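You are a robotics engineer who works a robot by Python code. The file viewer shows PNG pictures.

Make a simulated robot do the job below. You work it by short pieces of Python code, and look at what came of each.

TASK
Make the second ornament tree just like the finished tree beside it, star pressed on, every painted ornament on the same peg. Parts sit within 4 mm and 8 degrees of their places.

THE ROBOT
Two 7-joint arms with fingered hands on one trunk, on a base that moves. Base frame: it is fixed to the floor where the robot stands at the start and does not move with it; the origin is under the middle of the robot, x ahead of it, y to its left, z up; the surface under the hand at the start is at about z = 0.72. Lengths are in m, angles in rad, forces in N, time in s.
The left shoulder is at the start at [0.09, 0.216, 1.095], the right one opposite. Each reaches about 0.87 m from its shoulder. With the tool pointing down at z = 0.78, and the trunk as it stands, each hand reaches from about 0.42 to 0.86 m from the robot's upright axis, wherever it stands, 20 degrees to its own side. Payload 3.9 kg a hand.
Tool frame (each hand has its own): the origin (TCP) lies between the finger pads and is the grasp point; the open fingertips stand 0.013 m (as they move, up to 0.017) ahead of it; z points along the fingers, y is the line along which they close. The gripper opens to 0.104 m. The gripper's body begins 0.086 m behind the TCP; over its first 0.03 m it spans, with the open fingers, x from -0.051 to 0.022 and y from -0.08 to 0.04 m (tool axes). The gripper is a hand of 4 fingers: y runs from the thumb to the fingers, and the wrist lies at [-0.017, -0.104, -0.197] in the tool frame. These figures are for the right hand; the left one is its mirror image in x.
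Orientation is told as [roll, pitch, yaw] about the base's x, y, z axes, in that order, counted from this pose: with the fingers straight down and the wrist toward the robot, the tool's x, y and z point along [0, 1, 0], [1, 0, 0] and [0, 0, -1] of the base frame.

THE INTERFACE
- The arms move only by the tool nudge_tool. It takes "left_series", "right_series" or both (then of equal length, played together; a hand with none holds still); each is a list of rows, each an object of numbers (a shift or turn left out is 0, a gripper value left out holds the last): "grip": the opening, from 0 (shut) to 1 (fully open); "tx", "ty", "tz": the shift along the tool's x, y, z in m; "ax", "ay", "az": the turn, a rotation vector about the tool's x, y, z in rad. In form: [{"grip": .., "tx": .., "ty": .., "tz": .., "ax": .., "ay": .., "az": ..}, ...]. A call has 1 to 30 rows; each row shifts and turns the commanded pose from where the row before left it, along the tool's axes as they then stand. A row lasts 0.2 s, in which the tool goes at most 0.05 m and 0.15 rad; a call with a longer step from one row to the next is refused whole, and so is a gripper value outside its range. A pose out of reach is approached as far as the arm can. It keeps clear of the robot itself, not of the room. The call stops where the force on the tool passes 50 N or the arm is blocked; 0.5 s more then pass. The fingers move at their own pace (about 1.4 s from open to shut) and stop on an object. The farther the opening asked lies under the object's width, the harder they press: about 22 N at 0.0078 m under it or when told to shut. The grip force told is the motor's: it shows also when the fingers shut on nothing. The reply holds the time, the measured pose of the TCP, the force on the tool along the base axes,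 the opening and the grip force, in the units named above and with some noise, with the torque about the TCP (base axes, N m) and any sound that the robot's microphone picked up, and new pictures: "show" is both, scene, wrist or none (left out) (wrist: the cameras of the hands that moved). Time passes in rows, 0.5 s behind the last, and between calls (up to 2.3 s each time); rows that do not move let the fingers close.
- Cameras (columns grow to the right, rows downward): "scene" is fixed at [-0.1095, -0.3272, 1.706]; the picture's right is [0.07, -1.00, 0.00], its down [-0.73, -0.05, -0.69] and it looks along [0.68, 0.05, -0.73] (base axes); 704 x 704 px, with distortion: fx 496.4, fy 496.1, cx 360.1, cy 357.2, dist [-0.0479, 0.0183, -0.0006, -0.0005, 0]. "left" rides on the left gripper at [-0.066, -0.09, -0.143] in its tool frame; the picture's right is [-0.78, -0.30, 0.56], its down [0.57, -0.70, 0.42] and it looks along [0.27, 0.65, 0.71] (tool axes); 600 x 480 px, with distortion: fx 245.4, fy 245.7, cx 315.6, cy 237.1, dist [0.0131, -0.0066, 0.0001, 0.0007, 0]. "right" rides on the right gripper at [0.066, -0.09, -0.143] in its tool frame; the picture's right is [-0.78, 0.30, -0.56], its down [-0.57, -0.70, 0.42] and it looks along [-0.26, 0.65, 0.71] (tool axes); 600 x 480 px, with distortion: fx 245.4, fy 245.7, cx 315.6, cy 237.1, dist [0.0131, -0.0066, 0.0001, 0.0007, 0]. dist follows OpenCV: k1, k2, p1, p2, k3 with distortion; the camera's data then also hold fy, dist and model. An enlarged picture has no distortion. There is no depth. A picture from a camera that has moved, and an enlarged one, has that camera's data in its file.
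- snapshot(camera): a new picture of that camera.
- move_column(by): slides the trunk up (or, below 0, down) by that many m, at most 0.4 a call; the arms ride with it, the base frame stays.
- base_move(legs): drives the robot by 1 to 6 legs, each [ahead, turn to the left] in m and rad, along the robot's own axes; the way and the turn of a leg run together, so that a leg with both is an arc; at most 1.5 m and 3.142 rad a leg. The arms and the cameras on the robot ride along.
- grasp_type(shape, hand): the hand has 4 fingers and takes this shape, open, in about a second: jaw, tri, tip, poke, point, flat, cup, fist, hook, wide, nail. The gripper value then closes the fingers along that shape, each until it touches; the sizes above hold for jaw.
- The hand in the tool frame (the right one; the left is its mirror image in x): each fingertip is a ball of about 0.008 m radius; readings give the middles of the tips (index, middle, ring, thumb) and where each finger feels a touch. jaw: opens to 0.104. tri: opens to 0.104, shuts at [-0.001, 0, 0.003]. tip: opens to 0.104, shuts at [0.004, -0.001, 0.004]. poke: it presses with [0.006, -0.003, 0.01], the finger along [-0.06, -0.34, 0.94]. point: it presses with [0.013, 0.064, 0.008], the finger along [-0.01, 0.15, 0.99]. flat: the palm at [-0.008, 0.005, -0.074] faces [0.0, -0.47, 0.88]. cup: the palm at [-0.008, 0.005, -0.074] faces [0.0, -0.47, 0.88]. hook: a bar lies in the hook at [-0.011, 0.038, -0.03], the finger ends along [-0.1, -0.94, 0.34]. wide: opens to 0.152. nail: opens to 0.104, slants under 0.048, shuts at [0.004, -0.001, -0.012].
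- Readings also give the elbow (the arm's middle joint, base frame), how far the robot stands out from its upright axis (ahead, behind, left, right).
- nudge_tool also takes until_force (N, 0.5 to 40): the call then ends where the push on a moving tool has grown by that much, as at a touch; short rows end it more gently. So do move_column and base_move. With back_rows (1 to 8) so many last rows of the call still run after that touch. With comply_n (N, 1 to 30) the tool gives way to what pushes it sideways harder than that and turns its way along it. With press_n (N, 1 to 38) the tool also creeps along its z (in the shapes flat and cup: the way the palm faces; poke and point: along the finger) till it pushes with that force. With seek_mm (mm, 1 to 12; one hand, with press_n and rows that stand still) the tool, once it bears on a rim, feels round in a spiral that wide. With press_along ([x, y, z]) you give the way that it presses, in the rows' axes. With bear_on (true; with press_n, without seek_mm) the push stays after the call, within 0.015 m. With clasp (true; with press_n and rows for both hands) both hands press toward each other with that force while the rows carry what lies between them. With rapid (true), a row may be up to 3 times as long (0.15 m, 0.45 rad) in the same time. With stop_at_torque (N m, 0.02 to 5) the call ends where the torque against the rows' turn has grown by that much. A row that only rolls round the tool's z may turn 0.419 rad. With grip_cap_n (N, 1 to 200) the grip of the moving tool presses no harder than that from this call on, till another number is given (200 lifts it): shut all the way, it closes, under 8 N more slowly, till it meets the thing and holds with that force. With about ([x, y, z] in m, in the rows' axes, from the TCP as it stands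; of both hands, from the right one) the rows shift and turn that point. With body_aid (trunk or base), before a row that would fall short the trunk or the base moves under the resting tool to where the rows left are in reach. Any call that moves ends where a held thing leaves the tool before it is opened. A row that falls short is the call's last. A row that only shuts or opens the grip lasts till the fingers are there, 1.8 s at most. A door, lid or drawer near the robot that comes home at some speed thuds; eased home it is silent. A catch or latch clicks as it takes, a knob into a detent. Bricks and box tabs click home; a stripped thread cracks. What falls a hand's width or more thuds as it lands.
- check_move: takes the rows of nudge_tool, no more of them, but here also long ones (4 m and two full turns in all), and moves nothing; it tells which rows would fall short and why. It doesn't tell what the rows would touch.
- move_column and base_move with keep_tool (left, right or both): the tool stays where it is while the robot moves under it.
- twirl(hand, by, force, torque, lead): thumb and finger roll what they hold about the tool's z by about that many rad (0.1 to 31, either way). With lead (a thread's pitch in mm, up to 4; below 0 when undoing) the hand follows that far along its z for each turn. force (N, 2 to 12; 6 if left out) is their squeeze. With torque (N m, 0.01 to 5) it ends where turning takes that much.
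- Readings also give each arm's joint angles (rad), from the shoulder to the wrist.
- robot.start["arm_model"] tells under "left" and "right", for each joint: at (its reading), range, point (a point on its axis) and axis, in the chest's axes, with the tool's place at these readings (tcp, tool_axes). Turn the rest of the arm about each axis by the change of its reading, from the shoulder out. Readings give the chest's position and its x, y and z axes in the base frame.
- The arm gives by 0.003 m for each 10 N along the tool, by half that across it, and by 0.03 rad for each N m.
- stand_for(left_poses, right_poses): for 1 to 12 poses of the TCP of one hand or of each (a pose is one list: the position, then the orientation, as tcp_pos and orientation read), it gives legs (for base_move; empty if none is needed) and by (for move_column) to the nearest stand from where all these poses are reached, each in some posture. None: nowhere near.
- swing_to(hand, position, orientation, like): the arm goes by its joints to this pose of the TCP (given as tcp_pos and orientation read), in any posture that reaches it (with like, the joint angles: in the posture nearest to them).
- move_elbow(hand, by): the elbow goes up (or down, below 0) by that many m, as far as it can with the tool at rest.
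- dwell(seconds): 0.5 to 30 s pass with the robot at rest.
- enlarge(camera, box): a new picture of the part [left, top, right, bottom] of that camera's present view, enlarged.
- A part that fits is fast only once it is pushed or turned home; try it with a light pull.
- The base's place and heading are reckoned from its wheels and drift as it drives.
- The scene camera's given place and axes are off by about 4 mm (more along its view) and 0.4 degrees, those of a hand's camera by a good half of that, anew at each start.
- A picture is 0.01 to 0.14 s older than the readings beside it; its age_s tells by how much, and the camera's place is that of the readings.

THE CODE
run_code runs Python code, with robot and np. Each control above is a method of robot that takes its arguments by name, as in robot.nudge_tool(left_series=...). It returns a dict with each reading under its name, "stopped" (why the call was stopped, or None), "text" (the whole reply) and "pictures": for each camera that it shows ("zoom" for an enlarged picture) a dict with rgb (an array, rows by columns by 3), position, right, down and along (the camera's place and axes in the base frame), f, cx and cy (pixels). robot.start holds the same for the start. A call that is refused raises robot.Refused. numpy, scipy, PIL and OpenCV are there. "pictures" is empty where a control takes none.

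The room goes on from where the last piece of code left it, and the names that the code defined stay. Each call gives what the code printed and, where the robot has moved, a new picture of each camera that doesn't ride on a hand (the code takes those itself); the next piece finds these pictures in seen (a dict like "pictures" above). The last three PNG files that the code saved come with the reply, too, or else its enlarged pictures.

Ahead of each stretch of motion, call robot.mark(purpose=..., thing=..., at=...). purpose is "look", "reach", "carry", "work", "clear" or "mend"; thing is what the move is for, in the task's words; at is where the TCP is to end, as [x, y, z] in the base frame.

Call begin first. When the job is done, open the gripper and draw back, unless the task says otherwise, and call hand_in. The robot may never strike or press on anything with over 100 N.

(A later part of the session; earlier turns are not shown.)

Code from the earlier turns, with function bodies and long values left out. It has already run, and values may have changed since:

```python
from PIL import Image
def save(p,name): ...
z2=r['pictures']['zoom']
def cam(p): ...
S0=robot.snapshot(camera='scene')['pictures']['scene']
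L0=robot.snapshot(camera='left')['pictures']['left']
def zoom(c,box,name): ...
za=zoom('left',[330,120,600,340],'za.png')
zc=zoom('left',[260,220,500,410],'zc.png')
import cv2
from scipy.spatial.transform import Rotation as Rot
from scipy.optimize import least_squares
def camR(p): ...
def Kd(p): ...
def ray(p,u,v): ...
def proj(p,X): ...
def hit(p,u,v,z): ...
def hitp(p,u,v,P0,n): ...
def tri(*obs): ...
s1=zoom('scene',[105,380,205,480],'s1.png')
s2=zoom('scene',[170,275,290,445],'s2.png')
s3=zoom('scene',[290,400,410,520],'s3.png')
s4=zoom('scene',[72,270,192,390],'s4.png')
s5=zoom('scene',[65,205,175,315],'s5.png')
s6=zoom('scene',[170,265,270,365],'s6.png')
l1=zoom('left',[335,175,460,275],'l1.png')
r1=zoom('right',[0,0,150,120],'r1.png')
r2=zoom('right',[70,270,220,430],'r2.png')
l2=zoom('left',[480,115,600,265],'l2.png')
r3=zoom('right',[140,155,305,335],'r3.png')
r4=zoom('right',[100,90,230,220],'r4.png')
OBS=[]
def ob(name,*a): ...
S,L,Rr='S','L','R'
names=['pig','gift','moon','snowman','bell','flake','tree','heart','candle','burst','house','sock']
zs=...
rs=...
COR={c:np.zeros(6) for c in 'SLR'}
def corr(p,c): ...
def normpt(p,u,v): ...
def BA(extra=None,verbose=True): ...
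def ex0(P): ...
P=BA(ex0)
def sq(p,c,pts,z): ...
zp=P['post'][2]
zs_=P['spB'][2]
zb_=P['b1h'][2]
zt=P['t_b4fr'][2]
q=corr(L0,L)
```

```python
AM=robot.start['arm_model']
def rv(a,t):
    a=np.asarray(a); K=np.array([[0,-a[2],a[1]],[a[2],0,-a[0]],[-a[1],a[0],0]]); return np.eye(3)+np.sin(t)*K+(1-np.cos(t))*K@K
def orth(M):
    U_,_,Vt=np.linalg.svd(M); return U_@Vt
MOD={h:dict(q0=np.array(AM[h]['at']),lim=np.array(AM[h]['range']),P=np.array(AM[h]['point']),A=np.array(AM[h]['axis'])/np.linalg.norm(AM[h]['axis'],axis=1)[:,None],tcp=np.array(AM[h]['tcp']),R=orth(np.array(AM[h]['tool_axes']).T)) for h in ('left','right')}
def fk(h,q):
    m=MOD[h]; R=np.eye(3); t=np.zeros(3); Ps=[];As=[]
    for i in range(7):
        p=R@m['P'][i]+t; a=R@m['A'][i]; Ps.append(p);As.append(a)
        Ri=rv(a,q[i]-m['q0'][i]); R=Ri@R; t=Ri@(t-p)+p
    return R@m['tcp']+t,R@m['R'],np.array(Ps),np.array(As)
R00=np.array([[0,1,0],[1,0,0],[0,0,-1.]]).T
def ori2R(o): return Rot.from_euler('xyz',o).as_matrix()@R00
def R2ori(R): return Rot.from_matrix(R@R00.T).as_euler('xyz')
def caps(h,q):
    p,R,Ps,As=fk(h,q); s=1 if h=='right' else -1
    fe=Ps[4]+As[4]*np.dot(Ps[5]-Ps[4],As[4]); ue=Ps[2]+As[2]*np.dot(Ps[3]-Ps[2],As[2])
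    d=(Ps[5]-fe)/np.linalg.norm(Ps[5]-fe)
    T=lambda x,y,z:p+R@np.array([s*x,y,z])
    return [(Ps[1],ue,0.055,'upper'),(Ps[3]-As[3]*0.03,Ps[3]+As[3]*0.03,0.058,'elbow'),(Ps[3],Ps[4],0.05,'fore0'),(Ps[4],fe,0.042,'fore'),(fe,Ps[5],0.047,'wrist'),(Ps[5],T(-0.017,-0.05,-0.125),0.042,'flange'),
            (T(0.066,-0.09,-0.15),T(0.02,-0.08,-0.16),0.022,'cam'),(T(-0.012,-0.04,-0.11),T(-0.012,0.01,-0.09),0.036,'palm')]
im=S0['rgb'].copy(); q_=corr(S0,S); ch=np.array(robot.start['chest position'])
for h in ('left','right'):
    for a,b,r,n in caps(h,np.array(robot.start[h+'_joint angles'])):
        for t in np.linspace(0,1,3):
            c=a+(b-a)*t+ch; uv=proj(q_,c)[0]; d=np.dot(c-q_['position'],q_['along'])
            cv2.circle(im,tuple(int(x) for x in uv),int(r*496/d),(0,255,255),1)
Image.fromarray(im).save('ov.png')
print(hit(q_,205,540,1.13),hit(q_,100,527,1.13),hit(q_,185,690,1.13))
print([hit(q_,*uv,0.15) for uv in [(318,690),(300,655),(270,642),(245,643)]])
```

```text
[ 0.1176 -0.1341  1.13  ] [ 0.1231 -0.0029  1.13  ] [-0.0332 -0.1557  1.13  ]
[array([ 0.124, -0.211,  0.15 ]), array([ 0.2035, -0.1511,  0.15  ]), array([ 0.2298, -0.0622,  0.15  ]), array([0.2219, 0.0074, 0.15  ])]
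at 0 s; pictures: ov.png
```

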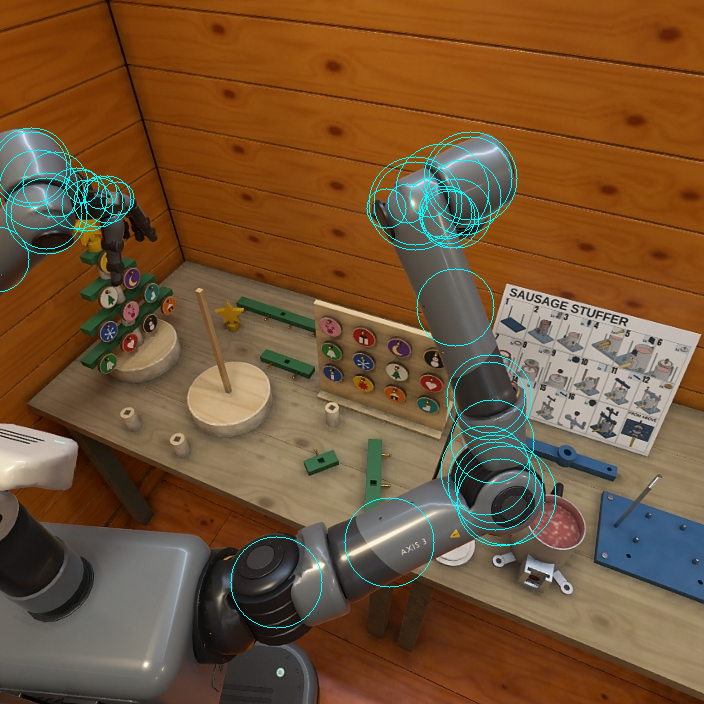

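```python
TH=np.radians(-19.6); RT=rv([0,0,1],TH)   # table frame -> base frame
toT=lambda X:np.array(X)@RT; toB=lambda X:np.array(X)@RT.T
def ik(h,p,R,q,it=60,tol=2e-4):
    m=MOD[h]; q=np.array(q,float); lo=m['lim'][:,0]+0.03; hi=m['lim'][:,1]-0.03
    for k in range(it):
        pp,RR,Ps,As=fk(h,q); E=R@RR.T
        w=np.array([E[2,1]-E[1,2],E[0,2]-E[2,0],E[1,0]-E[0,1]])/2; s=np.linalg.norm(w); c=(np.trace(E)-1)/2
        w=w/max(s,1e-9)*np.arctan2(s,c)
        e=np.r_[p-pp,0.2*w]
        if np.linalg.norm(e)<tol: return q,True
        J=np.r_[np.cross(As,pp-Ps).T,0.2*As.T]
        act=np.ones(7,bool)
        for _ in range(2):
            Ja=J*act; dq=Ja.T@np.linalg.solve(Ja@Ja.T+1e-4*np.eye(6),e)
            bad=((q<=lo+1e-9)&(dq<0))|((q>=hi-1e-9)&(dq>0))
            if not bad.any(): break
            act&=~bad
        dq*=min(1,0.4/max(np.abs(dq).max(),1e-9)); q=np.clip(q+dq,lo,hi)
    return q,False
def boxd(X,lo,hi):
    d=np.maximum(np.array(lo)-X,X-np.array(hi)); return np.linalg.norm(np.maximum(d,0),axis=-1)+np.minimum(d.max(-1),0)
PU,PV=0.5854,0.2467
ENV={'table':([0.3715,-1.5,0.66],[1.04,0.7315,0.709]),'wallb':([1.05,-2,0],[2,2,3]),'walll':([-2,0.755,0],[2,2,3]),
 'board':([0.685,-0.262,0.7],[0.72,0.06,1.015]),'post':([PU-.007,PV-.007,0.7],[PU+.007,PV+.007,1.078]),'base':([PU-.1,PV-.1,0.7],[PU+.1,PV+.1,0.758]),
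 'm1':([0.47,0.525,0.7],[0.785,0.585,0.835]),'m2':([0.51,0.525,0.7],[0.745,0.585,0.912]),'m3':([0.55,0.525,0.7],[0.705,0.585,0.99]),'m4':([0.585,0.525,0.7],[0.675,0.585,1.165]),
 'star':([0.79,0.36,0.7],[0.86,0.44,0.812]),'sheet':([0.72,-0.8,0.7],[0.85,-0.33,1.02])}
def clear(h,q,st,env=None,skip=()):
    # st=(u,v,heading in T, chest z)
    Rs=rv([0,0,1],st[2]); o=np.array([st[0],st[1],st[3]]); best=(9,'','')
    for a,b,r,n in caps(h,q):
        Xc=a+(b-a)*np.linspace(0,1,7)[:,None]; X=Xc@Rs.T+o
        for k,(lo,hi) in (env or ENV).items():
            if k in skip or (k=='post' and n in('palm','flange') and 'posthand' in skip): continue
            d=boxd(X,lo,hi).min()-r
            if d<best[0]: best=(d,n,k)
        if n!='upper':
            d=min(boxd(Xc,[-0.12,-0.14,-0.6],[0.125,0.14,0.07]).min(),boxd(Xc,[-0.1,-0.15,0.07],[0.12,0.15,0.36]).min())-r
            if d<best[0]: best=(d,n,'self')
    return best
rng=np.random.default_rng(0)
SEEDS=[[0.6,0.6,0,1.3,0,0,0],[1.0,1.2,-0.3,1.4,1.3,-1,0.5],[1.3,0.4,0.3,1.2,0,-0.8,0],[0.8,1.3,-1,1.5,-1,1,1.5],[1.3,1.5,-1.3,1.3,1.3,-1.2,-1],[0.3,0.8,-0.6,1.8,1.5,-1.0,2],[1.5,0.9,-0.7,1.0,-1.5,1.2,-2],[0.5,0.3,-0.5,1.5,0.5,-1,-1.5]]
def sols(h,pT,RTl,st,env=None,skip=(),seeds=SEEDS):
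    Rs=rv([0,0,1],st[2]); o=np.array([st[0],st[1],st[3]]); p=Rs.T@(np.array(pT)-o); R=Rs.T@RTl; out=[]
    for s in seeds:
        q,ok=ik(h,p,R,s,it=40,tol=1e-3)
        if ok:
            m=MOD[h]['lim']; out.append((clear(h,q,st,env,skip),min((q-m[:,0]).min(),(m[:,1]-q).min()),q))
    return sorted(out,key=lambda a:-a[0][0])
def hand(h,yaw,tilt,pitch=0):
    # yaw: heading (deg, table frame) of the closing axis y; tilt: index side up (deg); pitch about tool x
    y=np.array([np.cos(np.radians(yaw)),np.sin(np.radians(yaw)),0]); z=np.array([0,0,-1.]); x=np.cross(y,z)
    R=np.array([x,y,z]).T; s=1 if h=='right' else -1
    return R@rv([0,1,0],s*np.radians(tilt))@rv([1,0,0],np.radians(pitch))
print(hand('right',0,30),hand('left',0,30))
import time
tasks={
 'b4 R':('right',[0.918,0.268,0.722],hand('right',-2,22)),'b4 L':('left',[0.918,0.308,0.722],hand('left',-2,22)),
 'b2 R':('right',[0.755,0.165,0.722],hand('right',-3,22)),'b2 L':('left',[0.755,0.2,0.722],hand('left',-3,22)),
 'b3 R':('right',[0.555,-0.15,0.722],hand('right',111,10)),
 'b1 R':('right',[0.52,-0.036,0.722],hand('right',-43,0)),
 'spD L':('left',[0.862,0.01,0.755],hand('left',-70,0)),'spD L2':('left',[0.862,0.01,0.755],hand('left',-10,40)),'spD R':('right',[0.862,0.01,0.755],hand('right',110,0)),
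 'spA L':('left',[0.43,0.426,0.75],hand('left',20,40)),'spB L':('left',[0.418,0.272,0.75],hand('left',20,40)),'spB R':('right',[0.418,0.272,0.75],hand('right',-10,40)),
 'spC R':('right',[0.638,-0.007,0.75],hand('right',-30,40)),
 'star L':('left',[0.824,0.40,0.78],hand('left',30,0)),
 'lo R':('right',[PU,PV,0.8],hand('right',0,25)),'hi R':('right',[PU,PV,1.14],hand('right',0,25)),
 'lo L':('left',[PU,PV,0.8],hand('left',0,25)),'hi L':('left',[PU,PV,1.14],hand('left',0,25)),
}
t0=time.time()
for st in [(0.12,0.1,0,1.1),(0.16,0.2,0,1.1),(0.16,0.06,0.34,1.1),(0.18,0.1,0,1.2)]:
    print(st)
    for n,(h,p,R) in tasks.items():
        s=sols(h,p,R,st,skip=('posthand',)+(('star',) if 'star' in n else ()))
        print('  ',n,len(s),*( (round(s[0][0][0],3),s[0][0][1:],round(s[0][1],2),np.round(s[0][2],2)) if s else ()))
print(time.time()-t0)
```

```text
[[ 0.     1.     0.   ]
 [ 0.866  0.     0.5  ]
 [ 0.5    0.    -0.866]] [[ 0.     1.     0.   ]
 [ 0.866  0.    -0.5  ]
 [-0.5    0.    -0.866]]
(0.12, 0.1, 0, 1.1)
   b4 R 0
   b4 L 0
   b2 R 8 -0.007 ('flange', 'board') 0.03 [ 1.76  0.36 -2.44  1.43  0.27 -0.35  2.97]
   b2 L 8 0.028 ('wrist', 'post') 0.03 [ 1.54  0.88 -2.27  1.48 -0.33 -0.13  2.97]
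   b3 R 6 -0.001 ('wrist', 'board') 0.82 [ 1.06  1.26 -1.63  1.46 -0.8   1.18  1.29]
   b1 R 7 0.067 ('palm', 'table') 0.07 [ 0.32  0.75 -1.15  2.26 -0.01 -1.93  1.98]
   spD L 0
   spD L2 7 0.008 ('fore0', 'post') 0.22 [ 1.06 -0.18  0.2   0.54  0.51 -0.8   0.11]
   spD R 0
   spA L 7 0.027 ('palm', 'm1') 0.03 [-1.12  0.81  0.25  2.47  1.12 -0.4   0.51]
   spB L 5 0.061 ('palm', 'base') 0.08 [-0.89  1.26 -0.43  2.43 -0.86 -0.43  2.47]
   spB R 8 -0.001 ('wrist', 'self') 0.06 [ 1.55  0.14 -1.82  2.07 -2.8   1.46 -0.15]
   spC R 7 0.036 ('palm', 'board') 0.37 [ 0.43  1.11 -1.2   2.14 -0.2  -0.92  2.45]
   star L 7 0.032 ('fore0', 'm3') 0.77 [ 0.79  0.85 -0.88  1.43  0.53 -1.24  1.28]
   lo R 8 0.059 ('cam', 'post') 0.5 [ 1.03  0.54 -1.47  2.02  0.29 -1.23  2.03]
   hi R 5 0.194 ('wrist', 'self') 0.56 [ 1.77  0.71 -0.96  1.71 -1.81  1.45 -1.58]
   lo L 8 0.059 ('cam', 'post') 0.11 [ 0.06  1.2  -0.6   2.4   0.5  -0.86  1.31]
   hi L 7 0.109 ('elbow', 'walll') 0.13 [ 0.78  1.27 -0.02  2.39  1.53 -1.58  1.31]
(0.16, 0.2, 0, 1.1)
   b4 R 6 0.046 ('fore', 'post') 0.18 [ 1.12 -0.22 -0.03  0.35  0.04 -0.64  0.65]
   b4 L 7 -0.02 ('flange', 'star') 0.37 [ 0.84 -0.03  0.18  0.84  0.25 -0.96  0.12]
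   b2 R 8 -0.007 ('flange', 'board') 0.03 [ 1.7   0.71 -2.41  1.7  -0.03 -0.43  2.97]
   b2 L 8 0.003 ('elbow', 'm4') 0.03 [ 1.7   0.64 -2.39  1.63 -0.07 -0.36  2.97]
   b3 R 6 -0.002 ('wrist', 'board') 0.68 [ 0.74  1.44 -1.32  1.44 -0.9   1.33  1.14]
   b1 R 7 0.067 ('palm', 'table') 0.11 [ 0.57  1.34 -1.09  2.4  -2.67  1.62 -1.12]
   spD L 0
   spD L2 7 0.013 ('fore0', 'post') 0.03 [ 1.28  0.03 -1.8   0.36 -0.33  0.33  2.97]
   spD R 0
   spA L 2 0.006 ('elbow', 'self') 0.03 [-1.12  0.02  0.23  2.35 -1.87  0.85  2.82]
   spB L 6 -0.021 ('flange', 'self') 0.03 [-0.46  1.16 -1.11  2.48 -0.98 -0.86  2.37]
   spB R 5 -0.069 ('wrist', 'self') 0.17 [ 0.73  0.69 -2.01  2.34 -0.56 -1.47  2.64]
   spC R 8 0.036 ('palm', 'board') 0.28 [-0.22  1.12 -0.58  2.23 -0.14 -0.67  2.07]
   star L 7 0.019 ('fore', 'post') 0.14 [ 0.56 -0.26  0.15  1.39 -0.63 -1.35  0.57]
   lo R 8 0.059 ('cam', 'post') 0.19 [ 0.58  0.76 -1.23  2.32  0.12 -1.28  1.75]
   hi R 5 0.154 ('wrist', 'self') 0.49 [ 1.62  1.03 -0.8   2.02 -1.69  1.48 -1.6 ]
   lo L 8 0.058 ('cam', 'post') 0.07 [ 0.13  0.84 -0.83  2.45  0.17 -1.18  1.37]
   hi L 6 0.032 ('upper', 'walll') 0.38 [ 1.38  1.37 -0.61  2.14 -1.52  1.4  -1.82]
(0.16, 0.06, 0.34, 1.1)
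   b4 R 8 0.055 ('fore', 'board') 0.18 [ 0.97 -0.22  0.35  0.59 -0.43 -0.74  0.81]
   b4 L 0
   b2 R 8 -0.007 ('flange', 'board') 0.69 [ 0.44  0.71 -0.9   1.83  0.15 -1.1   1.66]
   b2 L 8 0.028 ('wrist', 'post') 0.29 [ 0.94  0.54 -1.08  1.18 -1.92  0.64 -2.71]
   b3 R 7 -0.001 ('wrist', 'board') 0.65 [ 0.24  1.75 -1.05  1.86 -0.75  0.95  1.27]
   b1 R 8 0.067 ('palm', 'table') 0.04 [ 0.55  1.13 -1.12  2.41 -2.65  1.97 -0.76]
   spD L 0
   spD L2 0
   spD R 7 -0.023 ('fore0', 'board') 0.38 [ 1.35  0.83 -2.19  0.65 -0.03  1.23  1.09]
   spA L 7 0.027 ('palm', 'm1') 0.15 [-0.72  1.12  0.04  2.37  1.25 -0.47  0.48]
   spB L 5 0.061 ('palm', 'base') 0.08 [-0.46  1.36 -0.72  2.43 -0.49 -0.34  2.1 ]
   spB R 8 -0.018 ('wrist', 'self') 0.03 [ 1.35  0.22 -1.76  2.12 -2.83  1.78 -0.1 ]
   spC R 7 0.036 ('palm', 'board') 0.03 [ 0.38  1.5  -1.44  2.38 -0.44 -1.13  2.97]
   star L 7 0.064 ('fore', 'post') 0.85 [ 1.03  0.5  -1.06  1.19  0.55 -1.16  1.15]
   lo R 8 0.059 ('cam', 'post') 0.29 [ 0.71  0.7  -1.31  2.23  0.09 -1.5   2.09]
   hi R 5 0.148 ('elbow', 'board') 0.36 [ 1.73  0.98 -0.91  1.95 -1.8   1.64 -1.32]
   lo L 8 0.058 ('cam', 'post') 0.21 [ 0.82  1.22 -1.32  2.31  0.56 -0.66  1.43]
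   hi L 7 0.128 ('elbow', 'walll') 0.23 [ 1.12  1.09 -0.39  2.28  1.55 -1.46  1.2 ]
(0.18, 0.1, 0, 1.2)
   b4 R 0
   b4 L 7 -0.02 ('flange', 'star') 0.55 [ 0.8   0.3  -0.31  0.58  0.95 -0.67 -0.04]
   b2 R 8 -0.007 ('flange', 'board') 0.03 [ 1.48  0.33 -2.36  1.38  0.1  -0.53  2.97]
   b2 L 8 0.028 ('wrist', 'post') 0.03 [ 1.25  0.84 -2.15  1.44 -0.51 -0.28  2.97]
   b3 R 6 -0.002 ('wrist', 'board') 0.92 [ 0.84  1.2  -1.64  1.44 -0.86  1.    1.19]
   b1 R 7 0.067 ('palm', 'table') 0.03 [ 0.74  0.83 -1.49  2.08 -2.83  1.73 -0.86]
   spD L 0
   spD L2 7 0.005 ('fore0', 'post') 0.16 [ 0.77 -0.25  0.11  0.7   0.52 -0.72  0.02]
   spD R 0
   spA L 8 0.027 ('palm', 'm1') 0.06 [-1.09  0.66  0.12  2.25  1.48 -0.37 -0.09]
   spB L 8 0.024 ('cam', 'self') 0.06 [-1.09  0.57 -0.4   2.14 -0.76 -0.02  1.77]
   spB R 8 -0.061 ('wrist', 'self') 0.03 [ 1.5  -0.24 -2.09  1.82 -2.83  1.5   0.14]
   spC R 8 0.036 ('palm', 'board') 0.58 [-0.14  0.73 -0.86  1.93 -0.53 -0.71  2.17]
   star L 8 0.034 ('fore0', 'm4') 0.06 [ 1.62  0.86 -2.51  1.57  0.69 -0.59  2.36]
   lo R 7 0.058 ('cam', 'post') 0.64 [ 0.46  0.36 -1.36  1.88 -0.16 -1.19  1.78]
   hi R 5 0.134 ('wrist', 'self') 0.51 [ 1.66  0.69 -1.04  2.01 -1.98  1.44 -1.3 ]
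   lo L 8 0.059 ('cam', 'post') 0.32 [ 1.11  1.42 -2.12  2.2  -0.56 -0.56  2.65]
   hi L 1 0.124 ('elbow', 'walll') 0.1 [ 0.74  2.27 -0.53  2.41 -1.    0.59 -2.4 ]
10.144215106964111
at 0 s; pictures: none, as the robot has not moved
```

```python
r=robot.check_move(right_series=[dict(tx=0.2,ty=0.1,tz=0.1),dict(tx=0.1,tz=0.2,ay=0.4)])
print(r.keys()); print(r['text'])
r=robot.check_move(right_series=[dict(tx=0.4,ty=0.5,tz=0.5)])
print(r['text'])
def pose7(pT,RTl): return list(toB(pT))+list(R2ori(RT@RTl))
r=robot.stand_for(right_poses=[pose7(*tasks[k][1:]) for k in ['b4 R','b3 R','b1 R','spC R','lo R','hi R']],left_poses=[pose7(*tasks[k][1:]) for k in ['b2 L','spA L','spB L','star L','lo L','hi L']])
print(r)
```

```text
dict_keys(['stopped', 'text', 'every row is in reach', 'right fingertips at the last pose, as now bent (base frame)', 'pictures'])
every row is in reach
right fingertips at the last pose, as now bent (base frame): [[0.628, -0.08, 0.971], [0.629, -0.101, 0.961], [0.628, -0.125, 0.955], [0.509, -0.092, 0.968]]
right hand would fall short: row 1 (row 1: the arm is stretched; short by 0.224 m and 0.0 rad; no clear posture reaches the last pose from here; it does with the base 0.3 m ahead and 0.0 to the left; with body_aid the robot looks for a place from which the rows are in reach)
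right fingertips at the last pose, as now bent (base frame): [[1.028, 0.019, 0.766], [1.029, -0.004, 0.765], [1.028, -0.028, 0.769], [0.909, 0.007, 0.768]]
{'stopped': None, 'text': 'legs: [[0.0, 0.244], [0.3092, 0.0], [0.0, -0.244]]\nby: 0.1', 'legs': [[0.0, 0.244], [0.3092, 0.0], [0.0, -0.244]], 'by': 0.1, 'pictures': {}}
at 0 s; pictures: scene
```

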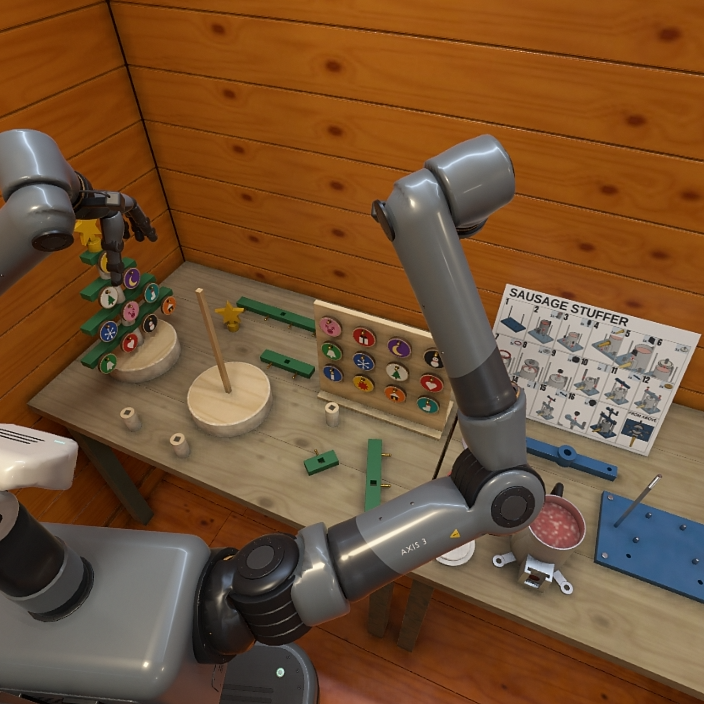

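```python
def tochest(pT,RTl,st):
    Rs=rv([0,0,1],st[2]); o=np.array([st[0],st[1],st[3]]); return Rs.T@(np.array(pT)-o),Rs.T@RTl
def nullv(h,q):
    pp,RR,Ps,As=fk(h,q); J=np.r_[np.cross(As,pp-Ps).T,As.T]; return np.linalg.svd(J)[2][-1]
def manifold(h,p,R,q,step=0.15,n=25):
    m=MOD[h]['lim']; out=[q]
    for sg in (1,-1):
        qq=q.copy(); prev=nullv(h,q)*sg; L_=[]
        for k in range(n):
            v=nullv(h,qq); v*=np.sign(v@prev); prev=v
            q2=qq+step*v
            if (q2<m[:,0]+0.03).any() or (q2>m[:,1]-0.03).any(): break
            q2,ok=ik(h,p,R,q2,it=8,tol=5e-4)
            if not ok: break
            qq=q2; L_.append(qq)
        out=out+L_ if sg==1 else L_[::-1]+out
    return out
NAT=[[0.9,0.8,-0.6,1.5,0.6,-1.2,1.0],[1.26,1.5,-0.14,1.7,1.56,-1.9,0.5],[0.5,0.7,-1.0,2.1,0.1,-1.2,2.0],[1.0,0,0,0.6,0,-0.7,0.5],[0.3,1.2,-0.5,2.1,0.8,-1.0,-1.0]]
def natsol(h,pT,RTl,st,env=None,skip=(),seeds=NAT):
    p,R=tochest(pT,RTl,st)
    for s in seeds:
        q,ok=ik(h,p,R,s,it=50,tol=5e-4)
        if ok and q[5]<0.05: return [(qq,clear(h,qq,st,env,skip),fk(h,qq)[2][3][2]+st[3]) for qq in manifold(h,p,R,q,0.25,12)]
    return []
def show(n,h,p,R,st,env=None,skip=('posthand',)):
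    s=natsol(h,p,R,st,env,skip)
    if not s: print('  ',n,'--'); return
    b=max(s,key=lambda a:a[1][0]); m=MOD[h]['lim']
    c=min(s,key=lambda a:np.sum(((a[0]-m.mean(1))/(m[:,1]-m[:,0]))**2))
    print('  ',n,'best',round(b[1][0],3),b[1][1:],'ez %.2f'%b[2],'| mid',round(c[1][0],3),c[1][1:],'ez %.2f'%c[2],np.round(c[0],2),'| n',len(s),'ok',sum(a[1][0]>0.02 for a in s))
tasks={
 'spD R':('right',[0.862,0.01,0.75],hand('right',0,-45)),'spD R30':('right',[0.862,0.01,0.75],hand('right',-25,-45)),
 'spD lo':('right',[PU,PV,0.8],hand('right',70,-45)),'spD hi':('right',[PU,PV,1.13],hand('right',70,-45)),
 'b4 R':('right',[0.918,0.268,0.722],hand('right',-2,22)),
 'b2 L':('left',[0.755,0.2,0.722],hand('left',-3,25)),
 'b3 R':('right',[0.555,-0.15,0.722],hand('right',111,0)),'b3 R-':('right',[0.475,-0.18,0.722],hand('right',111,-25)),
 'b3 lo-':('right',[PU,PV+0.04,0.9],hand('right',0,-25)),'b3 hi-':('right',[PU,PV+0.04,1.11],hand('right',0,-25)),
 'b1 R':('right',[0.52,-0.036,0.722],hand('right',-43,0)),'b1 hi':('right',[PU,PV,1.11],hand('right',89,0)),
 'spA L':('left',[0.43,0.426,0.755],hand('left',-60,0)),'spB L':('left',[0.418,0.272,0.75],hand('left',20,40)),
 'spC R':('right',[0.638,-0.007,0.75],hand('right',-30,40)),
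 'star L':('left',[0.824,0.40,0.78],hand('left',30,0)),
 'lo R':('right',[PU,PV,0.8],hand('right',0,25)),'hi R':('right',[PU,PV,1.12],hand('right',0,25)),
 'lo L':('left',[PU,PV,0.8],hand('left',0,25)),'hi L':('left',[PU,PV,1.12],hand('left',0,25)),'star hi':('left',[PU,PV,1.16],hand('left',0,0)),
}
for st in [(0.16,0.057,0.342,1.12),(0.19,0.068,0.342,1.17),(0.16,0.12,0.2,1.12)]:
    print(st)
    for n,(h,p,R) in tasks.items(): show(n,h,p,R,st,skip=('posthand',)+(('star',) if 'star' in n else ()))
```

```text
ok 4
   b3 R best 0.03 ('wrist', 'board') ez 1.19 | mid 0.03 ('wrist', 'board') ez 1.06 [-0.55  1.33  0.04  2.2   1.8  -1.09 -1.4 ] | n 20 ok 20
   b3 R- best 0.064 ('palm', 'table') ez 0.97 | mid 0.064 ('palm', 'table') ez 1.03 [-1.12  0.7   0.38  2.46  1.58 -1.07 -1.98] | n 7 ok 4
   b3 lo- best 0.093 ('wrist', 'post') ez 1.31 | mid 0.047 ('fore', 'post') ez 1.16 [ 1.67  0.27 -1.55  1.71  1.23 -1.94  1.93] | n 11 ok 8
   b3 hi- best 0.13 ('elbow', 'self') ez 1.31 | mid 0.13 ('elbow', 'self') ez 1.31 [ 2.18  0.43 -1.48  1.64  1.67 -1.95  1.71] | n 7 ok 4
   b1 R best 0.003 ('fore', 'self') ez 0.89 | mid -0.029 ('fore', 'self') ez 0.86 [-0.46  0.34 -0.75  2.28 -0.7  -1.8   1.64] | n 8 ok 0
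   b1 hi best 0.183 ('cam', 'post') ez 1.27 | mid 0.096 ('elbow', 'board') ez 1.17 [ 1.44  0.96 -0.8   2.1   1.7  -1.29  0.28] | n 16 ok 16
   spA L best 0.04 ('flange', 'm1') ez 1.22 | mid 0.04 ('flange', 'm1') ez 1.05 [-0.18  1.36 -0.23  2.26  1.66 -0.94 -0.92] | n 21 ok 21
   spB L best 0.061 ('palm', 'base') ez 1.07 | mid 0.044 ('wrist', 'self') ez 1.00 [-0.62  1.07 -0.59  2.44 -0.04 -0.39  1.41] | n 13 ok 13
   spC R best 0.036 ('palm', 'board') ez 1.01 | mid 0.036 ('palm', 'board') ez 0.90 [-0.55  0.57 -0.47  2.27 -0.49 -0.87  1.94] | n 14 ok 10
   star L best 0.076 ('fore', 'post') ez 1.15 | mid 0.058 ('fore', 'post') ez 0.98 [ 0.95  0.42 -0.94  1.12  0.44 -1.14  1.08] | n 18 ok 14
   lo R best 0.058 ('cam', 'post') ez 0.94 | mid 0.058 ('cam', 'post') ez 0.86 [ 0.27  0.39 -1.02  2.11 -0.2  -1.47  1.66] | n 16 ok 12
   hi R best 0.123 ('wrist', 'self') ez 1.32 | mid 0.074 ('elbow', 'board') ez 1.15 [ 1.4   0.82 -0.84  2.36  1.07 -1.84  2.12] | n 12 ok 12
   lo L best 0.059 ('cam', 'post') ez 0.92 | mid 0.058 ('cam', 'post') ez 0.99 [ 0.47  1.04 -0.98  2.26  0.61 -0.82  1.14] | n 20 ok 17
   hi L best 0.154 ('fore', 'self') ez 1.33 | mid 0.123 ('elbow', 'walll') ez 1.14 [ 1.12  1.26 -0.54  2.36  1.55 -1.25  1.19] | n 15 ok 15
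   star hi best 0.154 ('wrist', 'self') ez 1.15 | mid 0.154 ('wrist', 'self') ez 1.18 [ 1.44  1.03 -0.66  2.25  1.43 -1.72  1.14] | n 13 ok 13
(0.19, 0.068, 0.342, 1.17)
   spD R best 0.033 ('elbow', 'self') ez 0.93 | mid -0.017 ('fore', 'board') ez 0.95 [ 0.57  0.35 -0.79  1.14 -0.29 -1.58  0.82] | n 19 ok 2
   spD R30 best 0.032 ('fore', 'board') ez 1.00 | mid -0.034 ('fore', 'board') ez 1.00 [ 0.89  0.27 -1.06  0.72  0.2  -1.75  1.18] | n 21 ok 3
   spD lo best 0.078 ('palm', 'base') ez 1.17 | mid 0.024 ('fore0', 'self') ez 0.90 [ 0.26  0.33 -1.27  1.92 -0.59 -1.36  0.28] | n 22 ok 16
   spD hi best 0.071 ('wrist', 'self') ez 1.44 | mid 0.063 ('wrist', 'self') ez 1.22 [ 1.54  0.68 -1.15  2.42  0.78 -1.88  0.73] | n 10 ok 10
   b4 R best 0.056 ('palm', 'table') ez 1.00 | mid -0.014 ('fore', 'board') ez 0.99 [ 0.84  0.2  -0.9   0.74  0.26 -0.66  1.45] | n 20 ok 7
   b2 L best 0.031 ('palm', 'base') ez 1.10 | mid -0.02 ('wrist', 'post') ez 0.96 [ 0.61  0.41 -1.01  1.43  0.67 -0.68  0.76] | n 19 ok 5
   b3 R best 0.03 ('wrist', 'board') ez 1.11 | mid 0.03 ('wrist', 'board') ez 1.11 [-0.58  1.33 -0.1   2.16  1.75 -0.97 -1.48] | n 21 ok 21
   b3 R- best 0.064 ('palm', 'table') ez 1.06 | mid 0.064 ('palm', 'table') ez 1.06 [-1.1   0.55  0.29  2.35  1.49 -1.12 -2.14] | n 7 ok 3
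   b3 lo- best 0.091 ('fore', 'post') ez 1.33 | mid 0.036 ('fore', 'post') ez 1.17 [ 1.54  0.23 -1.58  1.76  1.14 -1.97  2.02] | n 10 ok 8
   b3 hi- best 0.133 ('cam', 'm4') ez 1.34 | mid 0.133 ('cam', 'm4') ez 1.34 [ 2.1   0.42 -1.46  1.79  1.66 -1.96  1.88] | n 7 ok 5
   b1 R best -0.016 ('wrist', 'self') ez 0.98 | mid -0.038 ('fore', 'self') ez 0.93 [-0.51  0.49 -0.83  2.21 -0.66 -1.71  1.85] | n 15 ok 0
   b1 hi best 0.179 ('fore', 'self') ez 1.30 | mid 0.107 ('elbow', 'board') ez 1.20 [ 1.32  1.   -0.83  2.27  1.59 -1.22  0.37] | n 16 ok 16
   spA L best 0.04 ('flange', 'm1') ez 1.25 | mid 0.04 ('flange', 'm1') ez 1.13 [-0.13  1.49 -0.49  2.26  1.66 -0.7  -0.98] | n 22 ok 22
   spB L best 0.049 ('cam', 'self') ez 1.04 | mid 0.038 ('wrist', 'self') ez 1.04 [-0.69  0.98 -0.64  2.29 -0.23 -0.25  1.46] | n 21 ok 17
   spC R best 0.036 ('palm', 'board') ez 0.97 | mid 0.036 ('palm', 'board') ez 0.96 [-0.66  0.5  -0.46  2.15 -0.67 -0.69  2.03] | n 14 ok 9
   star L best 0.076 ('fore0', 'm4') ez 1.22 | mid 0.063 ('fore', 'post') ez 1.01 [ 0.83  0.43 -0.97  1.2   0.34 -1.11  1.15] | n 18 ok 14
   lo R best 0.058 ('cam', 'post') ez 0.97 | mid 0.029 ('fore', 'self') ez 0.90 [ 0.13  0.4  -1.08  2.07 -0.34 -1.35  1.69] | n 15 ok 10
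   hi R best 0.046 ('elbow', 'board') ez 1.13 | mid 0.046 ('elbow', 'board') ez 1.13 [ 1.2   0.7  -0.85  2.48  0.85 -1.97  2.14] | n 1 ok 1
   lo L best 0.058 ('cam', 'post') ez 0.94 | mid 0.058 ('cam', 'post') ez 1.02 [ 0.35  1.02 -1.05  2.24  0.41 -0.74  1.18] | n 20 ok 17
   hi L best 0.129 ('elbow', 'm2') ez 1.00 | mid 0.129 ('elbow', 'm2') ez 1.00 [ 0.67  0.53 -0.23  2.48  1.04 -1.86  1.07] | n 1 ok 1
   star hi best 0.122 ('wrist', 'self') ez 1.32 | mid 0.122 ('wrist', 'self') ez 1.24 [ 1.44  1.17 -0.78  2.45  1.43 -1.58  1.26] | n 13 ok 13
(0.16, 0.12, 0.2, 1.12)
   spD R best 0.039 ('wrist', 'board') ez 0.91 | mid -0.012 ('fore', 'board') ez 0.94 [ 0.76  0.4  -0.94  1.13 -0.1  -1.55  0.77] | n 19 ok 4
   spD R30 best 0.035 ('fore', 'board') ez 1.00 | mid -0.012 ('fore', 'board') ez 0.99 [ 1.05  0.17 -1.1   0.55  0.24 -1.65  1.04] | n 20 ok 6
   spD lo best 0.078 ('palm', 'base') ez 1.23 | mid 0.045 ('fore0', 'self') ez 0.86 [ 0.31  0.38 -1.22  2.08 -0.45 -1.35  0.11] | n 22 ok 16
   spD hi best 0.085 ('wrist', 'self') ez 1.38 | mid 0.078 ('wrist', 'self') ez 1.18 [ 1.55  0.74 -0.98  2.4   0.89 -1.78  0.53] | n 11 ok 11
   b4 R best 0.056 ('palm', 'table') ez 0.98 | mid 0.01 ('fore', 'board') ez 0.98 [ 0.99  0.14 -0.92  0.65  0.48 -0.66  1.23] | n 21 ok 11
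   b2 L best 0.031 ('palm', 'base') ez 1.11 | mid -0.025 ('wrist', 'post') ez 0.94 [ 0.69  0.55 -1.06  1.56  0.6  -0.73  1.05] | n 19 ok 5
   b3 R best 0.03 ('wrist', 'board') ez 1.04 | mid 0.03 ('wrist', 'board') ez 1.04 [-0.33  1.28 -0.07  2.06  1.81 -1.27 -1.51] | n 19 ok 19
   b3 R- best 0.064 ('palm', 'table') ez 0.90 | mid 0.064 ('palm', 'table') ez 1.04 [-0.99  0.9   0.4   2.31  1.74 -1.12 -2.06] | n 7 ok 7
   b3 lo- best 0.093 ('wrist', 'post') ez 1.31 | mid 0.048 ('fore', 'post') ez 1.15 [ 1.63  0.29 -1.52  1.85  1.15 -1.96  1.9 ] | n 11 ok 8
   b3 hi- best 0.131 ('elbow', 'self') ez 1.32 | mid 0.131 ('elbow', 'self') ez 1.32 [ 2.17  0.47 -1.42  1.78  1.64 -1.93  1.69] | n 6 ok 4
   b1 R best 0.024 ('wrist', 'self') ez 0.94 | mid -0.006 ('fore', 'self') ez 0.87 [-0.48  0.4  -0.68  2.31 -0.64 -1.68  1.51] | n 12 ok 3
   b1 hi best 0.183 ('cam', 'post') ez 1.27 | mid 0.12 ('elbow', 'board') ez 1.18 [ 1.44  0.97 -0.79  2.12  1.8  -1.28  0.16] | n 15 ok 15
   spA L best 0.041 ('flange', 'm1') ez 1.15 | mid 0.04 ('flange', 'm1') ez 1.07 [-0.54  1.38 -0.04  2.45  1.48 -0.8  -0.73] | n 13 ok 12
   spB L best 0.04 ('wrist', 'self') ez 1.03 | mid 0.002 ('wrist', 'self') ez 0.99 [-0.8   0.89 -0.65  2.45 -0.41 -0.44  1.56] | n 14 ok 11
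   spC R best 0.036 ('palm', 'board') ez 0.92 | mid 0.036 ('palm', 'board') ez 0.90 [-0.52  0.59 -0.4   2.26 -0.29 -0.78  1.73] | n 15 ok 11
   star L best 0.061 ('fore0', 'm2') ez 0.93 | mid 0.032 ('fore0', 'm2') ez 0.97 [ 0.83  0.53 -0.9   1.35  0.37 -1.28  1.22] | n 18 ok 13
   lo R best 0.058 ('cam', 'post') ez 0.94 | mid 0.058 ('fore', 'self') ez 0.86 [ 0.23  0.44 -1.02  2.19 -0.16 -1.4   1.54] | n 16 ok 12
   hi R best 0.11 ('wrist', 'self') ez 1.32 | mid 0.104 ('elbow', 'board') ez 1.16 [ 1.41  0.9  -0.82  2.42  1.14 -1.73  2.05] | n 13 ok 13
   lo L best 0.058 ('cam', 'post') ez 0.89 | mid 0.058 ('cam', 'post') ez 0.95 [ 0.26  0.95 -0.88  2.35  0.39 -0.97  1.23] | n 20 ok 17
   hi L best 0.099 ('elbow', 'm2') ez 1.03 | mid 0.072 ('elbow', 'walll') ez 1.14 [ 1.08  1.27 -0.47  2.48  1.47 -1.33  1.41] | n 6 ok 6
   star hi best 0.12 ('upper', 'walll') ez 1.32 | mid 0.112 ('upper', 'walll') ez 1.22 [ 1.57  1.12 -0.76  2.33  1.5  -1.72  1.34] | n 11 ok 11
at 0 s; pictures: none, as the robot has not moved
```

```python
import os,shutil
print(os.cpu_count(),shutil.which('gcc'),shutil.which('cc'))
def summ(h,p,R,st,env=None,skip=('posthand',)):
    s=natsol(h,p,R,st,env,skip)
    if not s: return '   --   '
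    m=MOD[h]['lim']; b=max(a[1][0] for a in s)
    c=min(s,key=lambda a:np.sum(((a[0]-m.mean(1))/(m[:,1]-m[:,0]))**2))
    return '%3d/%3d%s'%(b*1000,c[1][0]*1000,c[1][2][0])
tasks={
 'spD R':('right',[0.862,0.01,0.75],hand('right',0,-45)),'spD R-25':('right',[0.862,0.01,0.75],hand('right',-25,-45)),
 'spD R+20':('right',[0.862,0.01,0.75],hand('right',15,-55)),
 'spD L':('left',[0.862,0.01,0.75],hand('left',-10,45)),'spD L-30':('left',[0.862,0.01,0.75],hand('left',-35,40)),
 'b4 R':('right',[0.918,0.268,0.722],hand('right',-2,22)),'b4 R0':('right',[0.918,0.22,0.722],hand('right',-2,0)),
 'b2 L':('left',[0.755,0.2,0.722],hand('left',-3,25)),'b2 Lend':('left',[0.758,0.24,0.722],hand('left',-3,25)),
 'b3 R':('right',[0.555,-0.15,0.722],hand('right',111,0)),
 'b1 R':('right',[0.52,-0.036,0.722],hand('right',-43,0)),'b1 hi':('right',[PU,PV,1.11],hand('right',89,0)),
 'spA L':('left',[0.43,0.426,0.755],hand('left',-60,0)),'spB L':('left',[0.418,0.272,0.75],hand('left',20,40)),
 'spC R':('right',[0.638,-0.007,0.75],hand('right',-30,40)),
 'star L':('left',[0.824,0.40,0.78],hand('left',30,0)),
 'lo R':('right',[PU,PV,0.8],hand('right',0,25)),'hi R':('right',[PU,PV,1.12],hand('right',0,25)),
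 'lo L':('left',[PU,PV,0.8],hand('left',0,25)),'hi L':('left',[PU,PV,1.12],hand('left',0,25)),
}
sts=[(0.12,0.15,0.342,1.1),(0.12,0.22,0.342,1.1),(0.10,0.2,0.5,1.1),(0.13,0.1,0.342,1.05),(0.17,-0.1,0.0,1.1),(0.17,-0.15,0.2,1.1),(0.08,0.05,0.342,1.1)]
t0=time.time()
for n,(h,p,R) in tasks.items(): print('%-9s'%n,'  '.join(summ(h,p,R,st,skip=('posthand',)+(('star',) if 'star' in n else ())) for st in sts))
print(time.time()-t0)
```

```text
2 None None
spD R      38/ -4b   38/  3b   38/  0b   36/-16b     --        --      31/ -5b
spD R-25   55/ -5b   54/  0b   53/  4b   50/-21b     --        --        --   
spD R+20   17/  1b   17/  8b   17/ 11b   17/ -7b     --        --      17/  0b
spD L        --        --        --        --      35/-22p   39/ 27p     --   
spD L-30     --        --        --        --      38/ 22p     --        --   
b4 R       55/ 14b   55/ 21b   55/ 17b   55/ -2b     --        --        --   
b4 R0      56/ 14b   57/ 31b   54/ 26b   54/ -2b     --        --        --   
b2 L       31/-22p   31/-25p  -21/-24p   31/-24p    6/-29p    7/-29p  -22/-30p
b2 Lend    32/  4p   29/  4p    9/  4p   32/  3p   30/  5p   17/  2p   14/  5p
b3 R       30/ 29b   29/ 29b   29/ 29b   29/ 29b   29/ 29b   30/ 29b   29/ 29b
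b1 R       55/ 39s   67/ 67t   67/ 67t   16/ 16s  -84/-84s  -96/-96s   67/ 66t
b1 hi     183/101b  183/130b  183/133b  183/ 67b  155/155s  162/147b  183/124b
spA L      40/ 20w   40/-44w   40/-16w   40/ 40m   40/ 40m   40/ 40m   40/ 40m
spB L      20/-10s    1/-48s   17/ -5s     --      60/ 60b   61/ 60b   60/ 60b
spC R      35/ 35b   35/ 35b   35/ 35b   36/ 35b   36/  6s   35/ 11s   35/ 35b
star L     73/ 64p   73/ 45m     --      72/ 59m   53/ 32p   25/  5p     --   
lo R       58/ 58p   58/ 58p   58/ 58p   58/ 50t   58/ 58p   58/ 58p   58/ 58p
hi R      127/112b     --        --     134/101b  125/124s  154/135b  189/114b
lo L       58/ 58p   58/ 58p   58/ 58p   58/ 58p   58/ 58p   58/ 58p   58/ 58p
hi L      130/ 69w   96/ 36w  139/ 60w  143/105w  182/182m  182/182m  182/156w
22.33752202987671
at 0 s; pictures: none, as the robot has not moved
```

```python
from scipy.interpolate import CubicSpline, PchipInterpolator
from scipy.spatial.transform import RotationSpline
ST=dict(robot.start); LOG=[]
CMD={h:(np.array(ST[h+'_tcp_pos']),ori2R(ST[h+'_orientation'])) for h in ('left','right')}
GRIP={'left':1.0,'right':1.0}
def upd(r):
    ST.update({k:v for k,v in r.items() if k not in('pictures',)}); LOG.append({k:v for k,v in r.items() if k!='pictures'}); return r
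def meas(h): return np.array(ST[h+'_tcp_pos']),ori2R(ST[h+'_orientation'])
def resync(h): CMD[h]=meas(h)
def stand():
    c=toT(ST['chest position']); ax=toT(ST['chest axes'][0]); return (c[0],c[1],np.arctan2(ax[1],ax[0]),c[2])
def logR(R): return Rot.from_matrix(R).as_rotvec()
def expR(a): return Rot.from_rotvec(a).as_matrix()
def path(h,wps,v=0.04,w=0.13,n=None,start=None,ease=True):
    # wps: list of (pos base, R base); smooth curve through them, returns list of poses one per row
    p0,R0_=start or CMD[h]; Ps=np.array([p0]+[np.array(a[0],float) for a in wps]); Rs=[R0_]+[a[1] for a in wps]
    seg=[max(np.linalg.norm(Ps[i+1]-Ps[i])/v,np.linalg.norm(logR(Rs[i].T@Rs[i+1]))/w,1e-3) for i in range(len(wps))]
    t=np.r_[0,np.cumsum(seg)]; f=PchipInterpolator(t,toT(Ps))
    rvs=[np.zeros(3)]
    lg=[logR(Rs[i].T@Rs[i+1]) for i in range(len(wps))]
    def RR(s):
        i=min(max(np.searchsorted(t,s,side='right')-1,0),len(wps)-1); return Rs[i]@expR(lg[i]*(s-t[i])/(t[i+1]-t[i]))
    ss=np.linspace(0,t[-1],400); X=toB(f(ss)); Q=[RR(s) for s in ss]
    c=np.r_[0,np.cumsum([max(np.linalg.norm(X[i+1]-X[i])/v,np.linalg.norm(logR(Q[i].T@Q[i+1]))/w,1e-9) for i in range(399)])]
    N=n or max(1,int(np.ceil(c[-1]+(1.5 if ease and c[-1]>1 else 0))))
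    wt=np.ones(N)
    if ease and N>=3: wt[0]=0.5; wt[-1]=0.35; wt[-2]=0.75
    s=np.interp(np.cumsum(wt)/wt.sum()*c[-1],c,ss); s[-1]=t[-1]
    return [(toB(f(x)),RR(x)) for x in s]
def rows(h,poses,grip=None,gfrom=0,start=None):
    p,R=start or CMD[h]; out=[]
    for i,(p1,R1) in enumerate(poses):
        t=R.T@(p1-p); a=logR(R.T@R1); d=dict(tx=t[0],ty=t[1],tz=t[2],ax=a[0],ay=a[1],az=a[2]); d={k:float(x) for k,x in d.items()}
        if grip is not None and i>=gfrom: d['grip']=float(grip)
        out.append(d); p,R=p1,R1
    return out
def sim(h,poses,q=None,st=None,env=None,skip=('posthand',),verbose=True):
    st=st or stand(); q=np.array(ST[h+'_joint angles'] if q is None else q,float); worst=(9,); qs=[]
    for i,(p,R) in enumerate(poses):
        pc,Rc=tochest(toT(p),RT.T@R,st); q,ok=ik(h,pc,Rc,q,it=30,tol=5e-4); c=clear(h,q,st,env,skip); qs.append(q)
        if not ok and verbose: print('  ik fail row',i,np.round(q,2))
        if c[0]<worst[0]: worst=(round(c[0],3),c[1],c[2],i)
    if verbose: print('  sim',h,len(poses),'rows; worst',worst,'end q',np.round(q,2),'elbow z %.2f'%(fk(h,q)[2][3][2]+st[3]))
    return qs
def report(h):
    p,R=meas(h); print(h,'T',toT(p),'err mm',np.round((toT(p)-toT(CMD[h][0]))*1000,1),'rot deg',np.round(np.degrees(toT(logR(R@CMD[h][1].T))),2),'F',toT(ST[h+'_wrist_force']).round(1),'w',ST[h+'_width'],'gf',ST[h+'_finger_force'],'q',np.round(ST[h+'_joint angles'],2),'chest z',ST['chest position'][2])
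def run(left=None,right=None,gl=None,gr=None,gfrom=0,**kw):
    ser={}; N=max(len(left or []),len(right or []))
    for h,ps,g in (('left',left,gl),('right',right,gr)):
        if ps:
            ps=list(ps)+[ps[-1]]*(N-len(ps)); ser[h+'_series']=rows(h,ps,g,gfrom)
    r=upd(robot.nudge_tool(**ser,**kw))
    for h,ps,g in (('left',left,gl),('right',right,gr)):
        if ps:
            CMD[h]=ps[-1]
            if g is not None: GRIP[h]=g
            report(h)
            if r['stopped'] or kw.get('press_n') or kw.get('comply_n'): resync(h)
    if r['stopped']: print('STOPPED:',r['stopped'])
    extra=[l for l in r['text'].split('\n') if not any(l.startswith(k) for k in ('clock','left_','right_','trunk travel','robot x','stands out','chest '))]
    if extra: print(extra)
    return r
def TP(pT,RTl): return (toB(np.array(pT,float)),RT@RTl)
def mark(purpose,thing,p): robot.mark(purpose=purpose,thing=thing,at=[float(x) for x in p])
Rg=hand('left',30,45); pg=np.array([0.418,0.272,0.748])
pre=pg-Rg[:,2]*0.05+[0,0,0.03]
ps=path('left',[TP([0.43,0.30,1.05],hand('left',25,20)),TP(pre,Rg)])
sim('left',ps); print(robot.check_move(left_series=rows('left',ps))['text'])
q=sim('left',ps,verbose=False)[-1]
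Rp=hand('left',19,45)
ps2=path('left',[TP(pg,Rg),TP(pg+[0,0,0.1],Rg),TP([0.5,0.26,1.1],Rp),TP([PU,PV,1.14],Rp),TP([PU,PV,0.8],Rp)],start=ps[-1]); sim('left',ps2,q=q);
```

```text
sim left 13 rows; worst (np.float64(0.026), 'elbow', 'self', 12) end q [-0.21  0.12 -0.08  2.41  0.52 -1.29  0.64] elbow z 0.79
every row is in reach
left fingertips at the last pose, as now bent (base frame): [[0.538, 0.15, 0.821], [0.536, 0.165, 0.804], [0.533, 0.184, 0.79], [0.419, 0.138, 0.814]]
  sim left 24 rows; worst (np.float64(0.006), 'elbow', 'self', 2) end q [ 0.36  0.07 -0.17  1.75  0.56 -1.17  0.6 ] elbow z 0.81
at 0 s; pictures: scene
```

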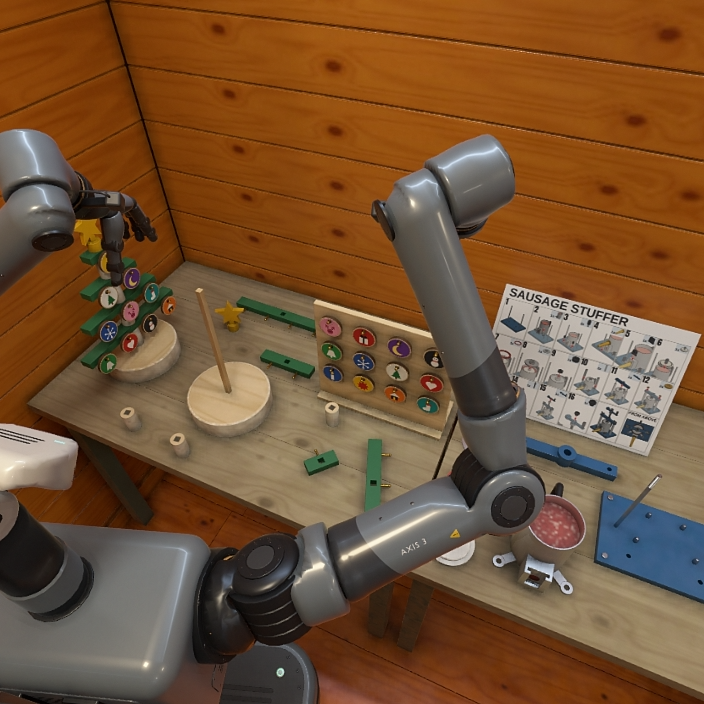

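```python
mark('reach','first spacer',toB(pre))
r=upd(robot.grasp_type(shape='tip',hand='left')); print(ST['left_fingertips'],ST['left_width'])
r=run(left=ps,gl=0.62,show='wrist'); print(ST['left_fingertips'],ST['left_elbow'])
L1=r['pictures']['left']; save(L1,'L1.png'); print(cam(L1))
```

```text
[[-0.0122, 0.0581, 0.0028], [0.0114, -0.003, -0.0414], [0.0303, -0.0077, -0.0495], [0.0007, -0.06, 0.0009]] 0.0985
left T [0.4013 0.2998 0.8138] err mm [ 1.  -2.8  0.4] rot deg [-0.19 -0.31 -0.09] F [-0.1 -0.6  0.6] w 0.0662 gf 0.0 q [-0.23  0.42 -0.15  2.41  0.59 -1.11  0.87] chest z 1.073
["left joints allow a turn about the tool's z of: [4.014, -1.047]"]
[[-0.0106, 0.0396, 0.0042], [0.0111, -0.0027, -0.0462], [0.0296, -0.0063, -0.0534], [0.0002, -0.0405, 0.0033]] [0.0294, 0.3367, 0.8103]
{'position': [0.3788, 0.1875, 0.9615], 'right': [-0.122, -0.9798, 0.1586], 'down': [-0.7068, -0.0263, -0.7069], 'along': [0.6968, -0.1984, -0.6893], 'f': 245.4, 'cx': 315.6, 'cy': 237.1, 'fy': 245.7, 'dist': [0.0131, -0.0066, 0.0001, 0.0007, 0.0], 'model': 'radial', 'age_s': 0.021}
at 5 s; pictures: scene, L1.png
```

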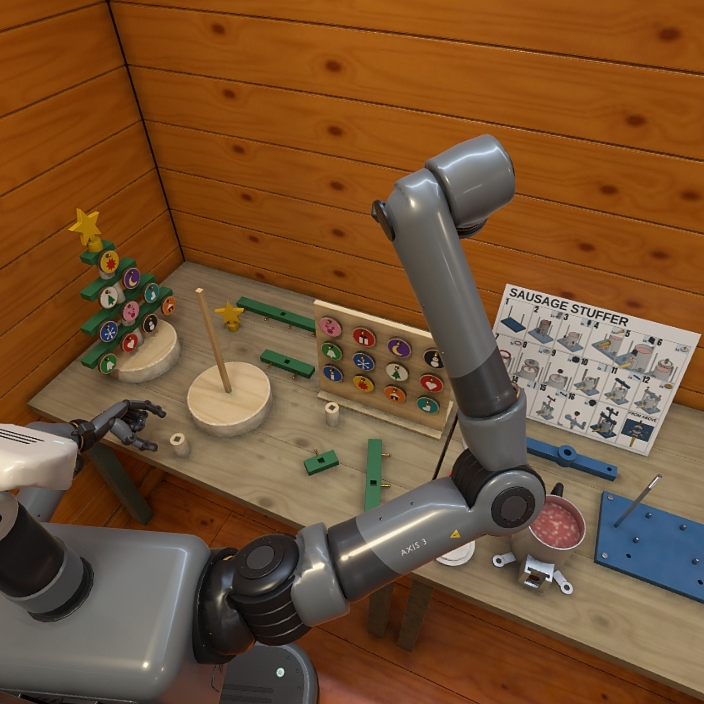

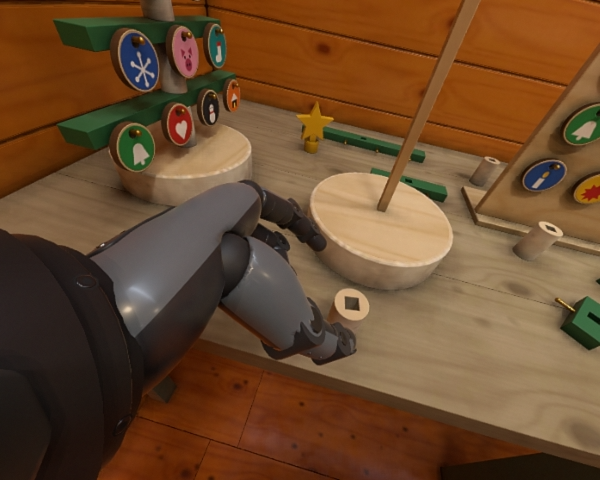

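```python
a1=zoom('left',[300,270,400,350],'a1.png')
a2=zoom('left',[460,100,600,270],'a2.png')
a3=zoom('left',[290,90,460,230],'a3.png')
```

```text
a1.png {'position': [0.3788, 0.1875, 0.9615], 'right': [-0.122, -0.9798, 0.1586], 'down': [-0.7068, -0.0263, -0.7069], 'along': [0.6968, -0.1984, -0.6893], 'f': 1474.1, 'cx': 93.7, 'cy': -197.3, 'age_s': 0.021} (479, 600, 3)
a2.png {'position': [0.3788, 0.1875, 0.9615], 'right': [-0.122, -0.9798, 0.1586], 'down': [-0.7068, -0.0263, -0.7069], 'along': [0.6968, -0.1984, -0.6893], 'f': 695.3, 'cx': -303.5, 'cy': 385.9, 'age_s': 0.021} (479, 600, 3)
a3.png {'position': [0.3788, 0.1875, 0.9615], 'right': [-0.122, -0.9798, 0.1586], 'down': [-0.7068, -0.0263, -0.7069], 'along': [0.6968, -0.1984, -0.6893], 'f': 842.6, 'cx': 97.2, 'cy': 502.7, 'age_s': 0.021} (479, 600, 3)
at 5 s; pictures: a1.png, a2.png, a3.png
```

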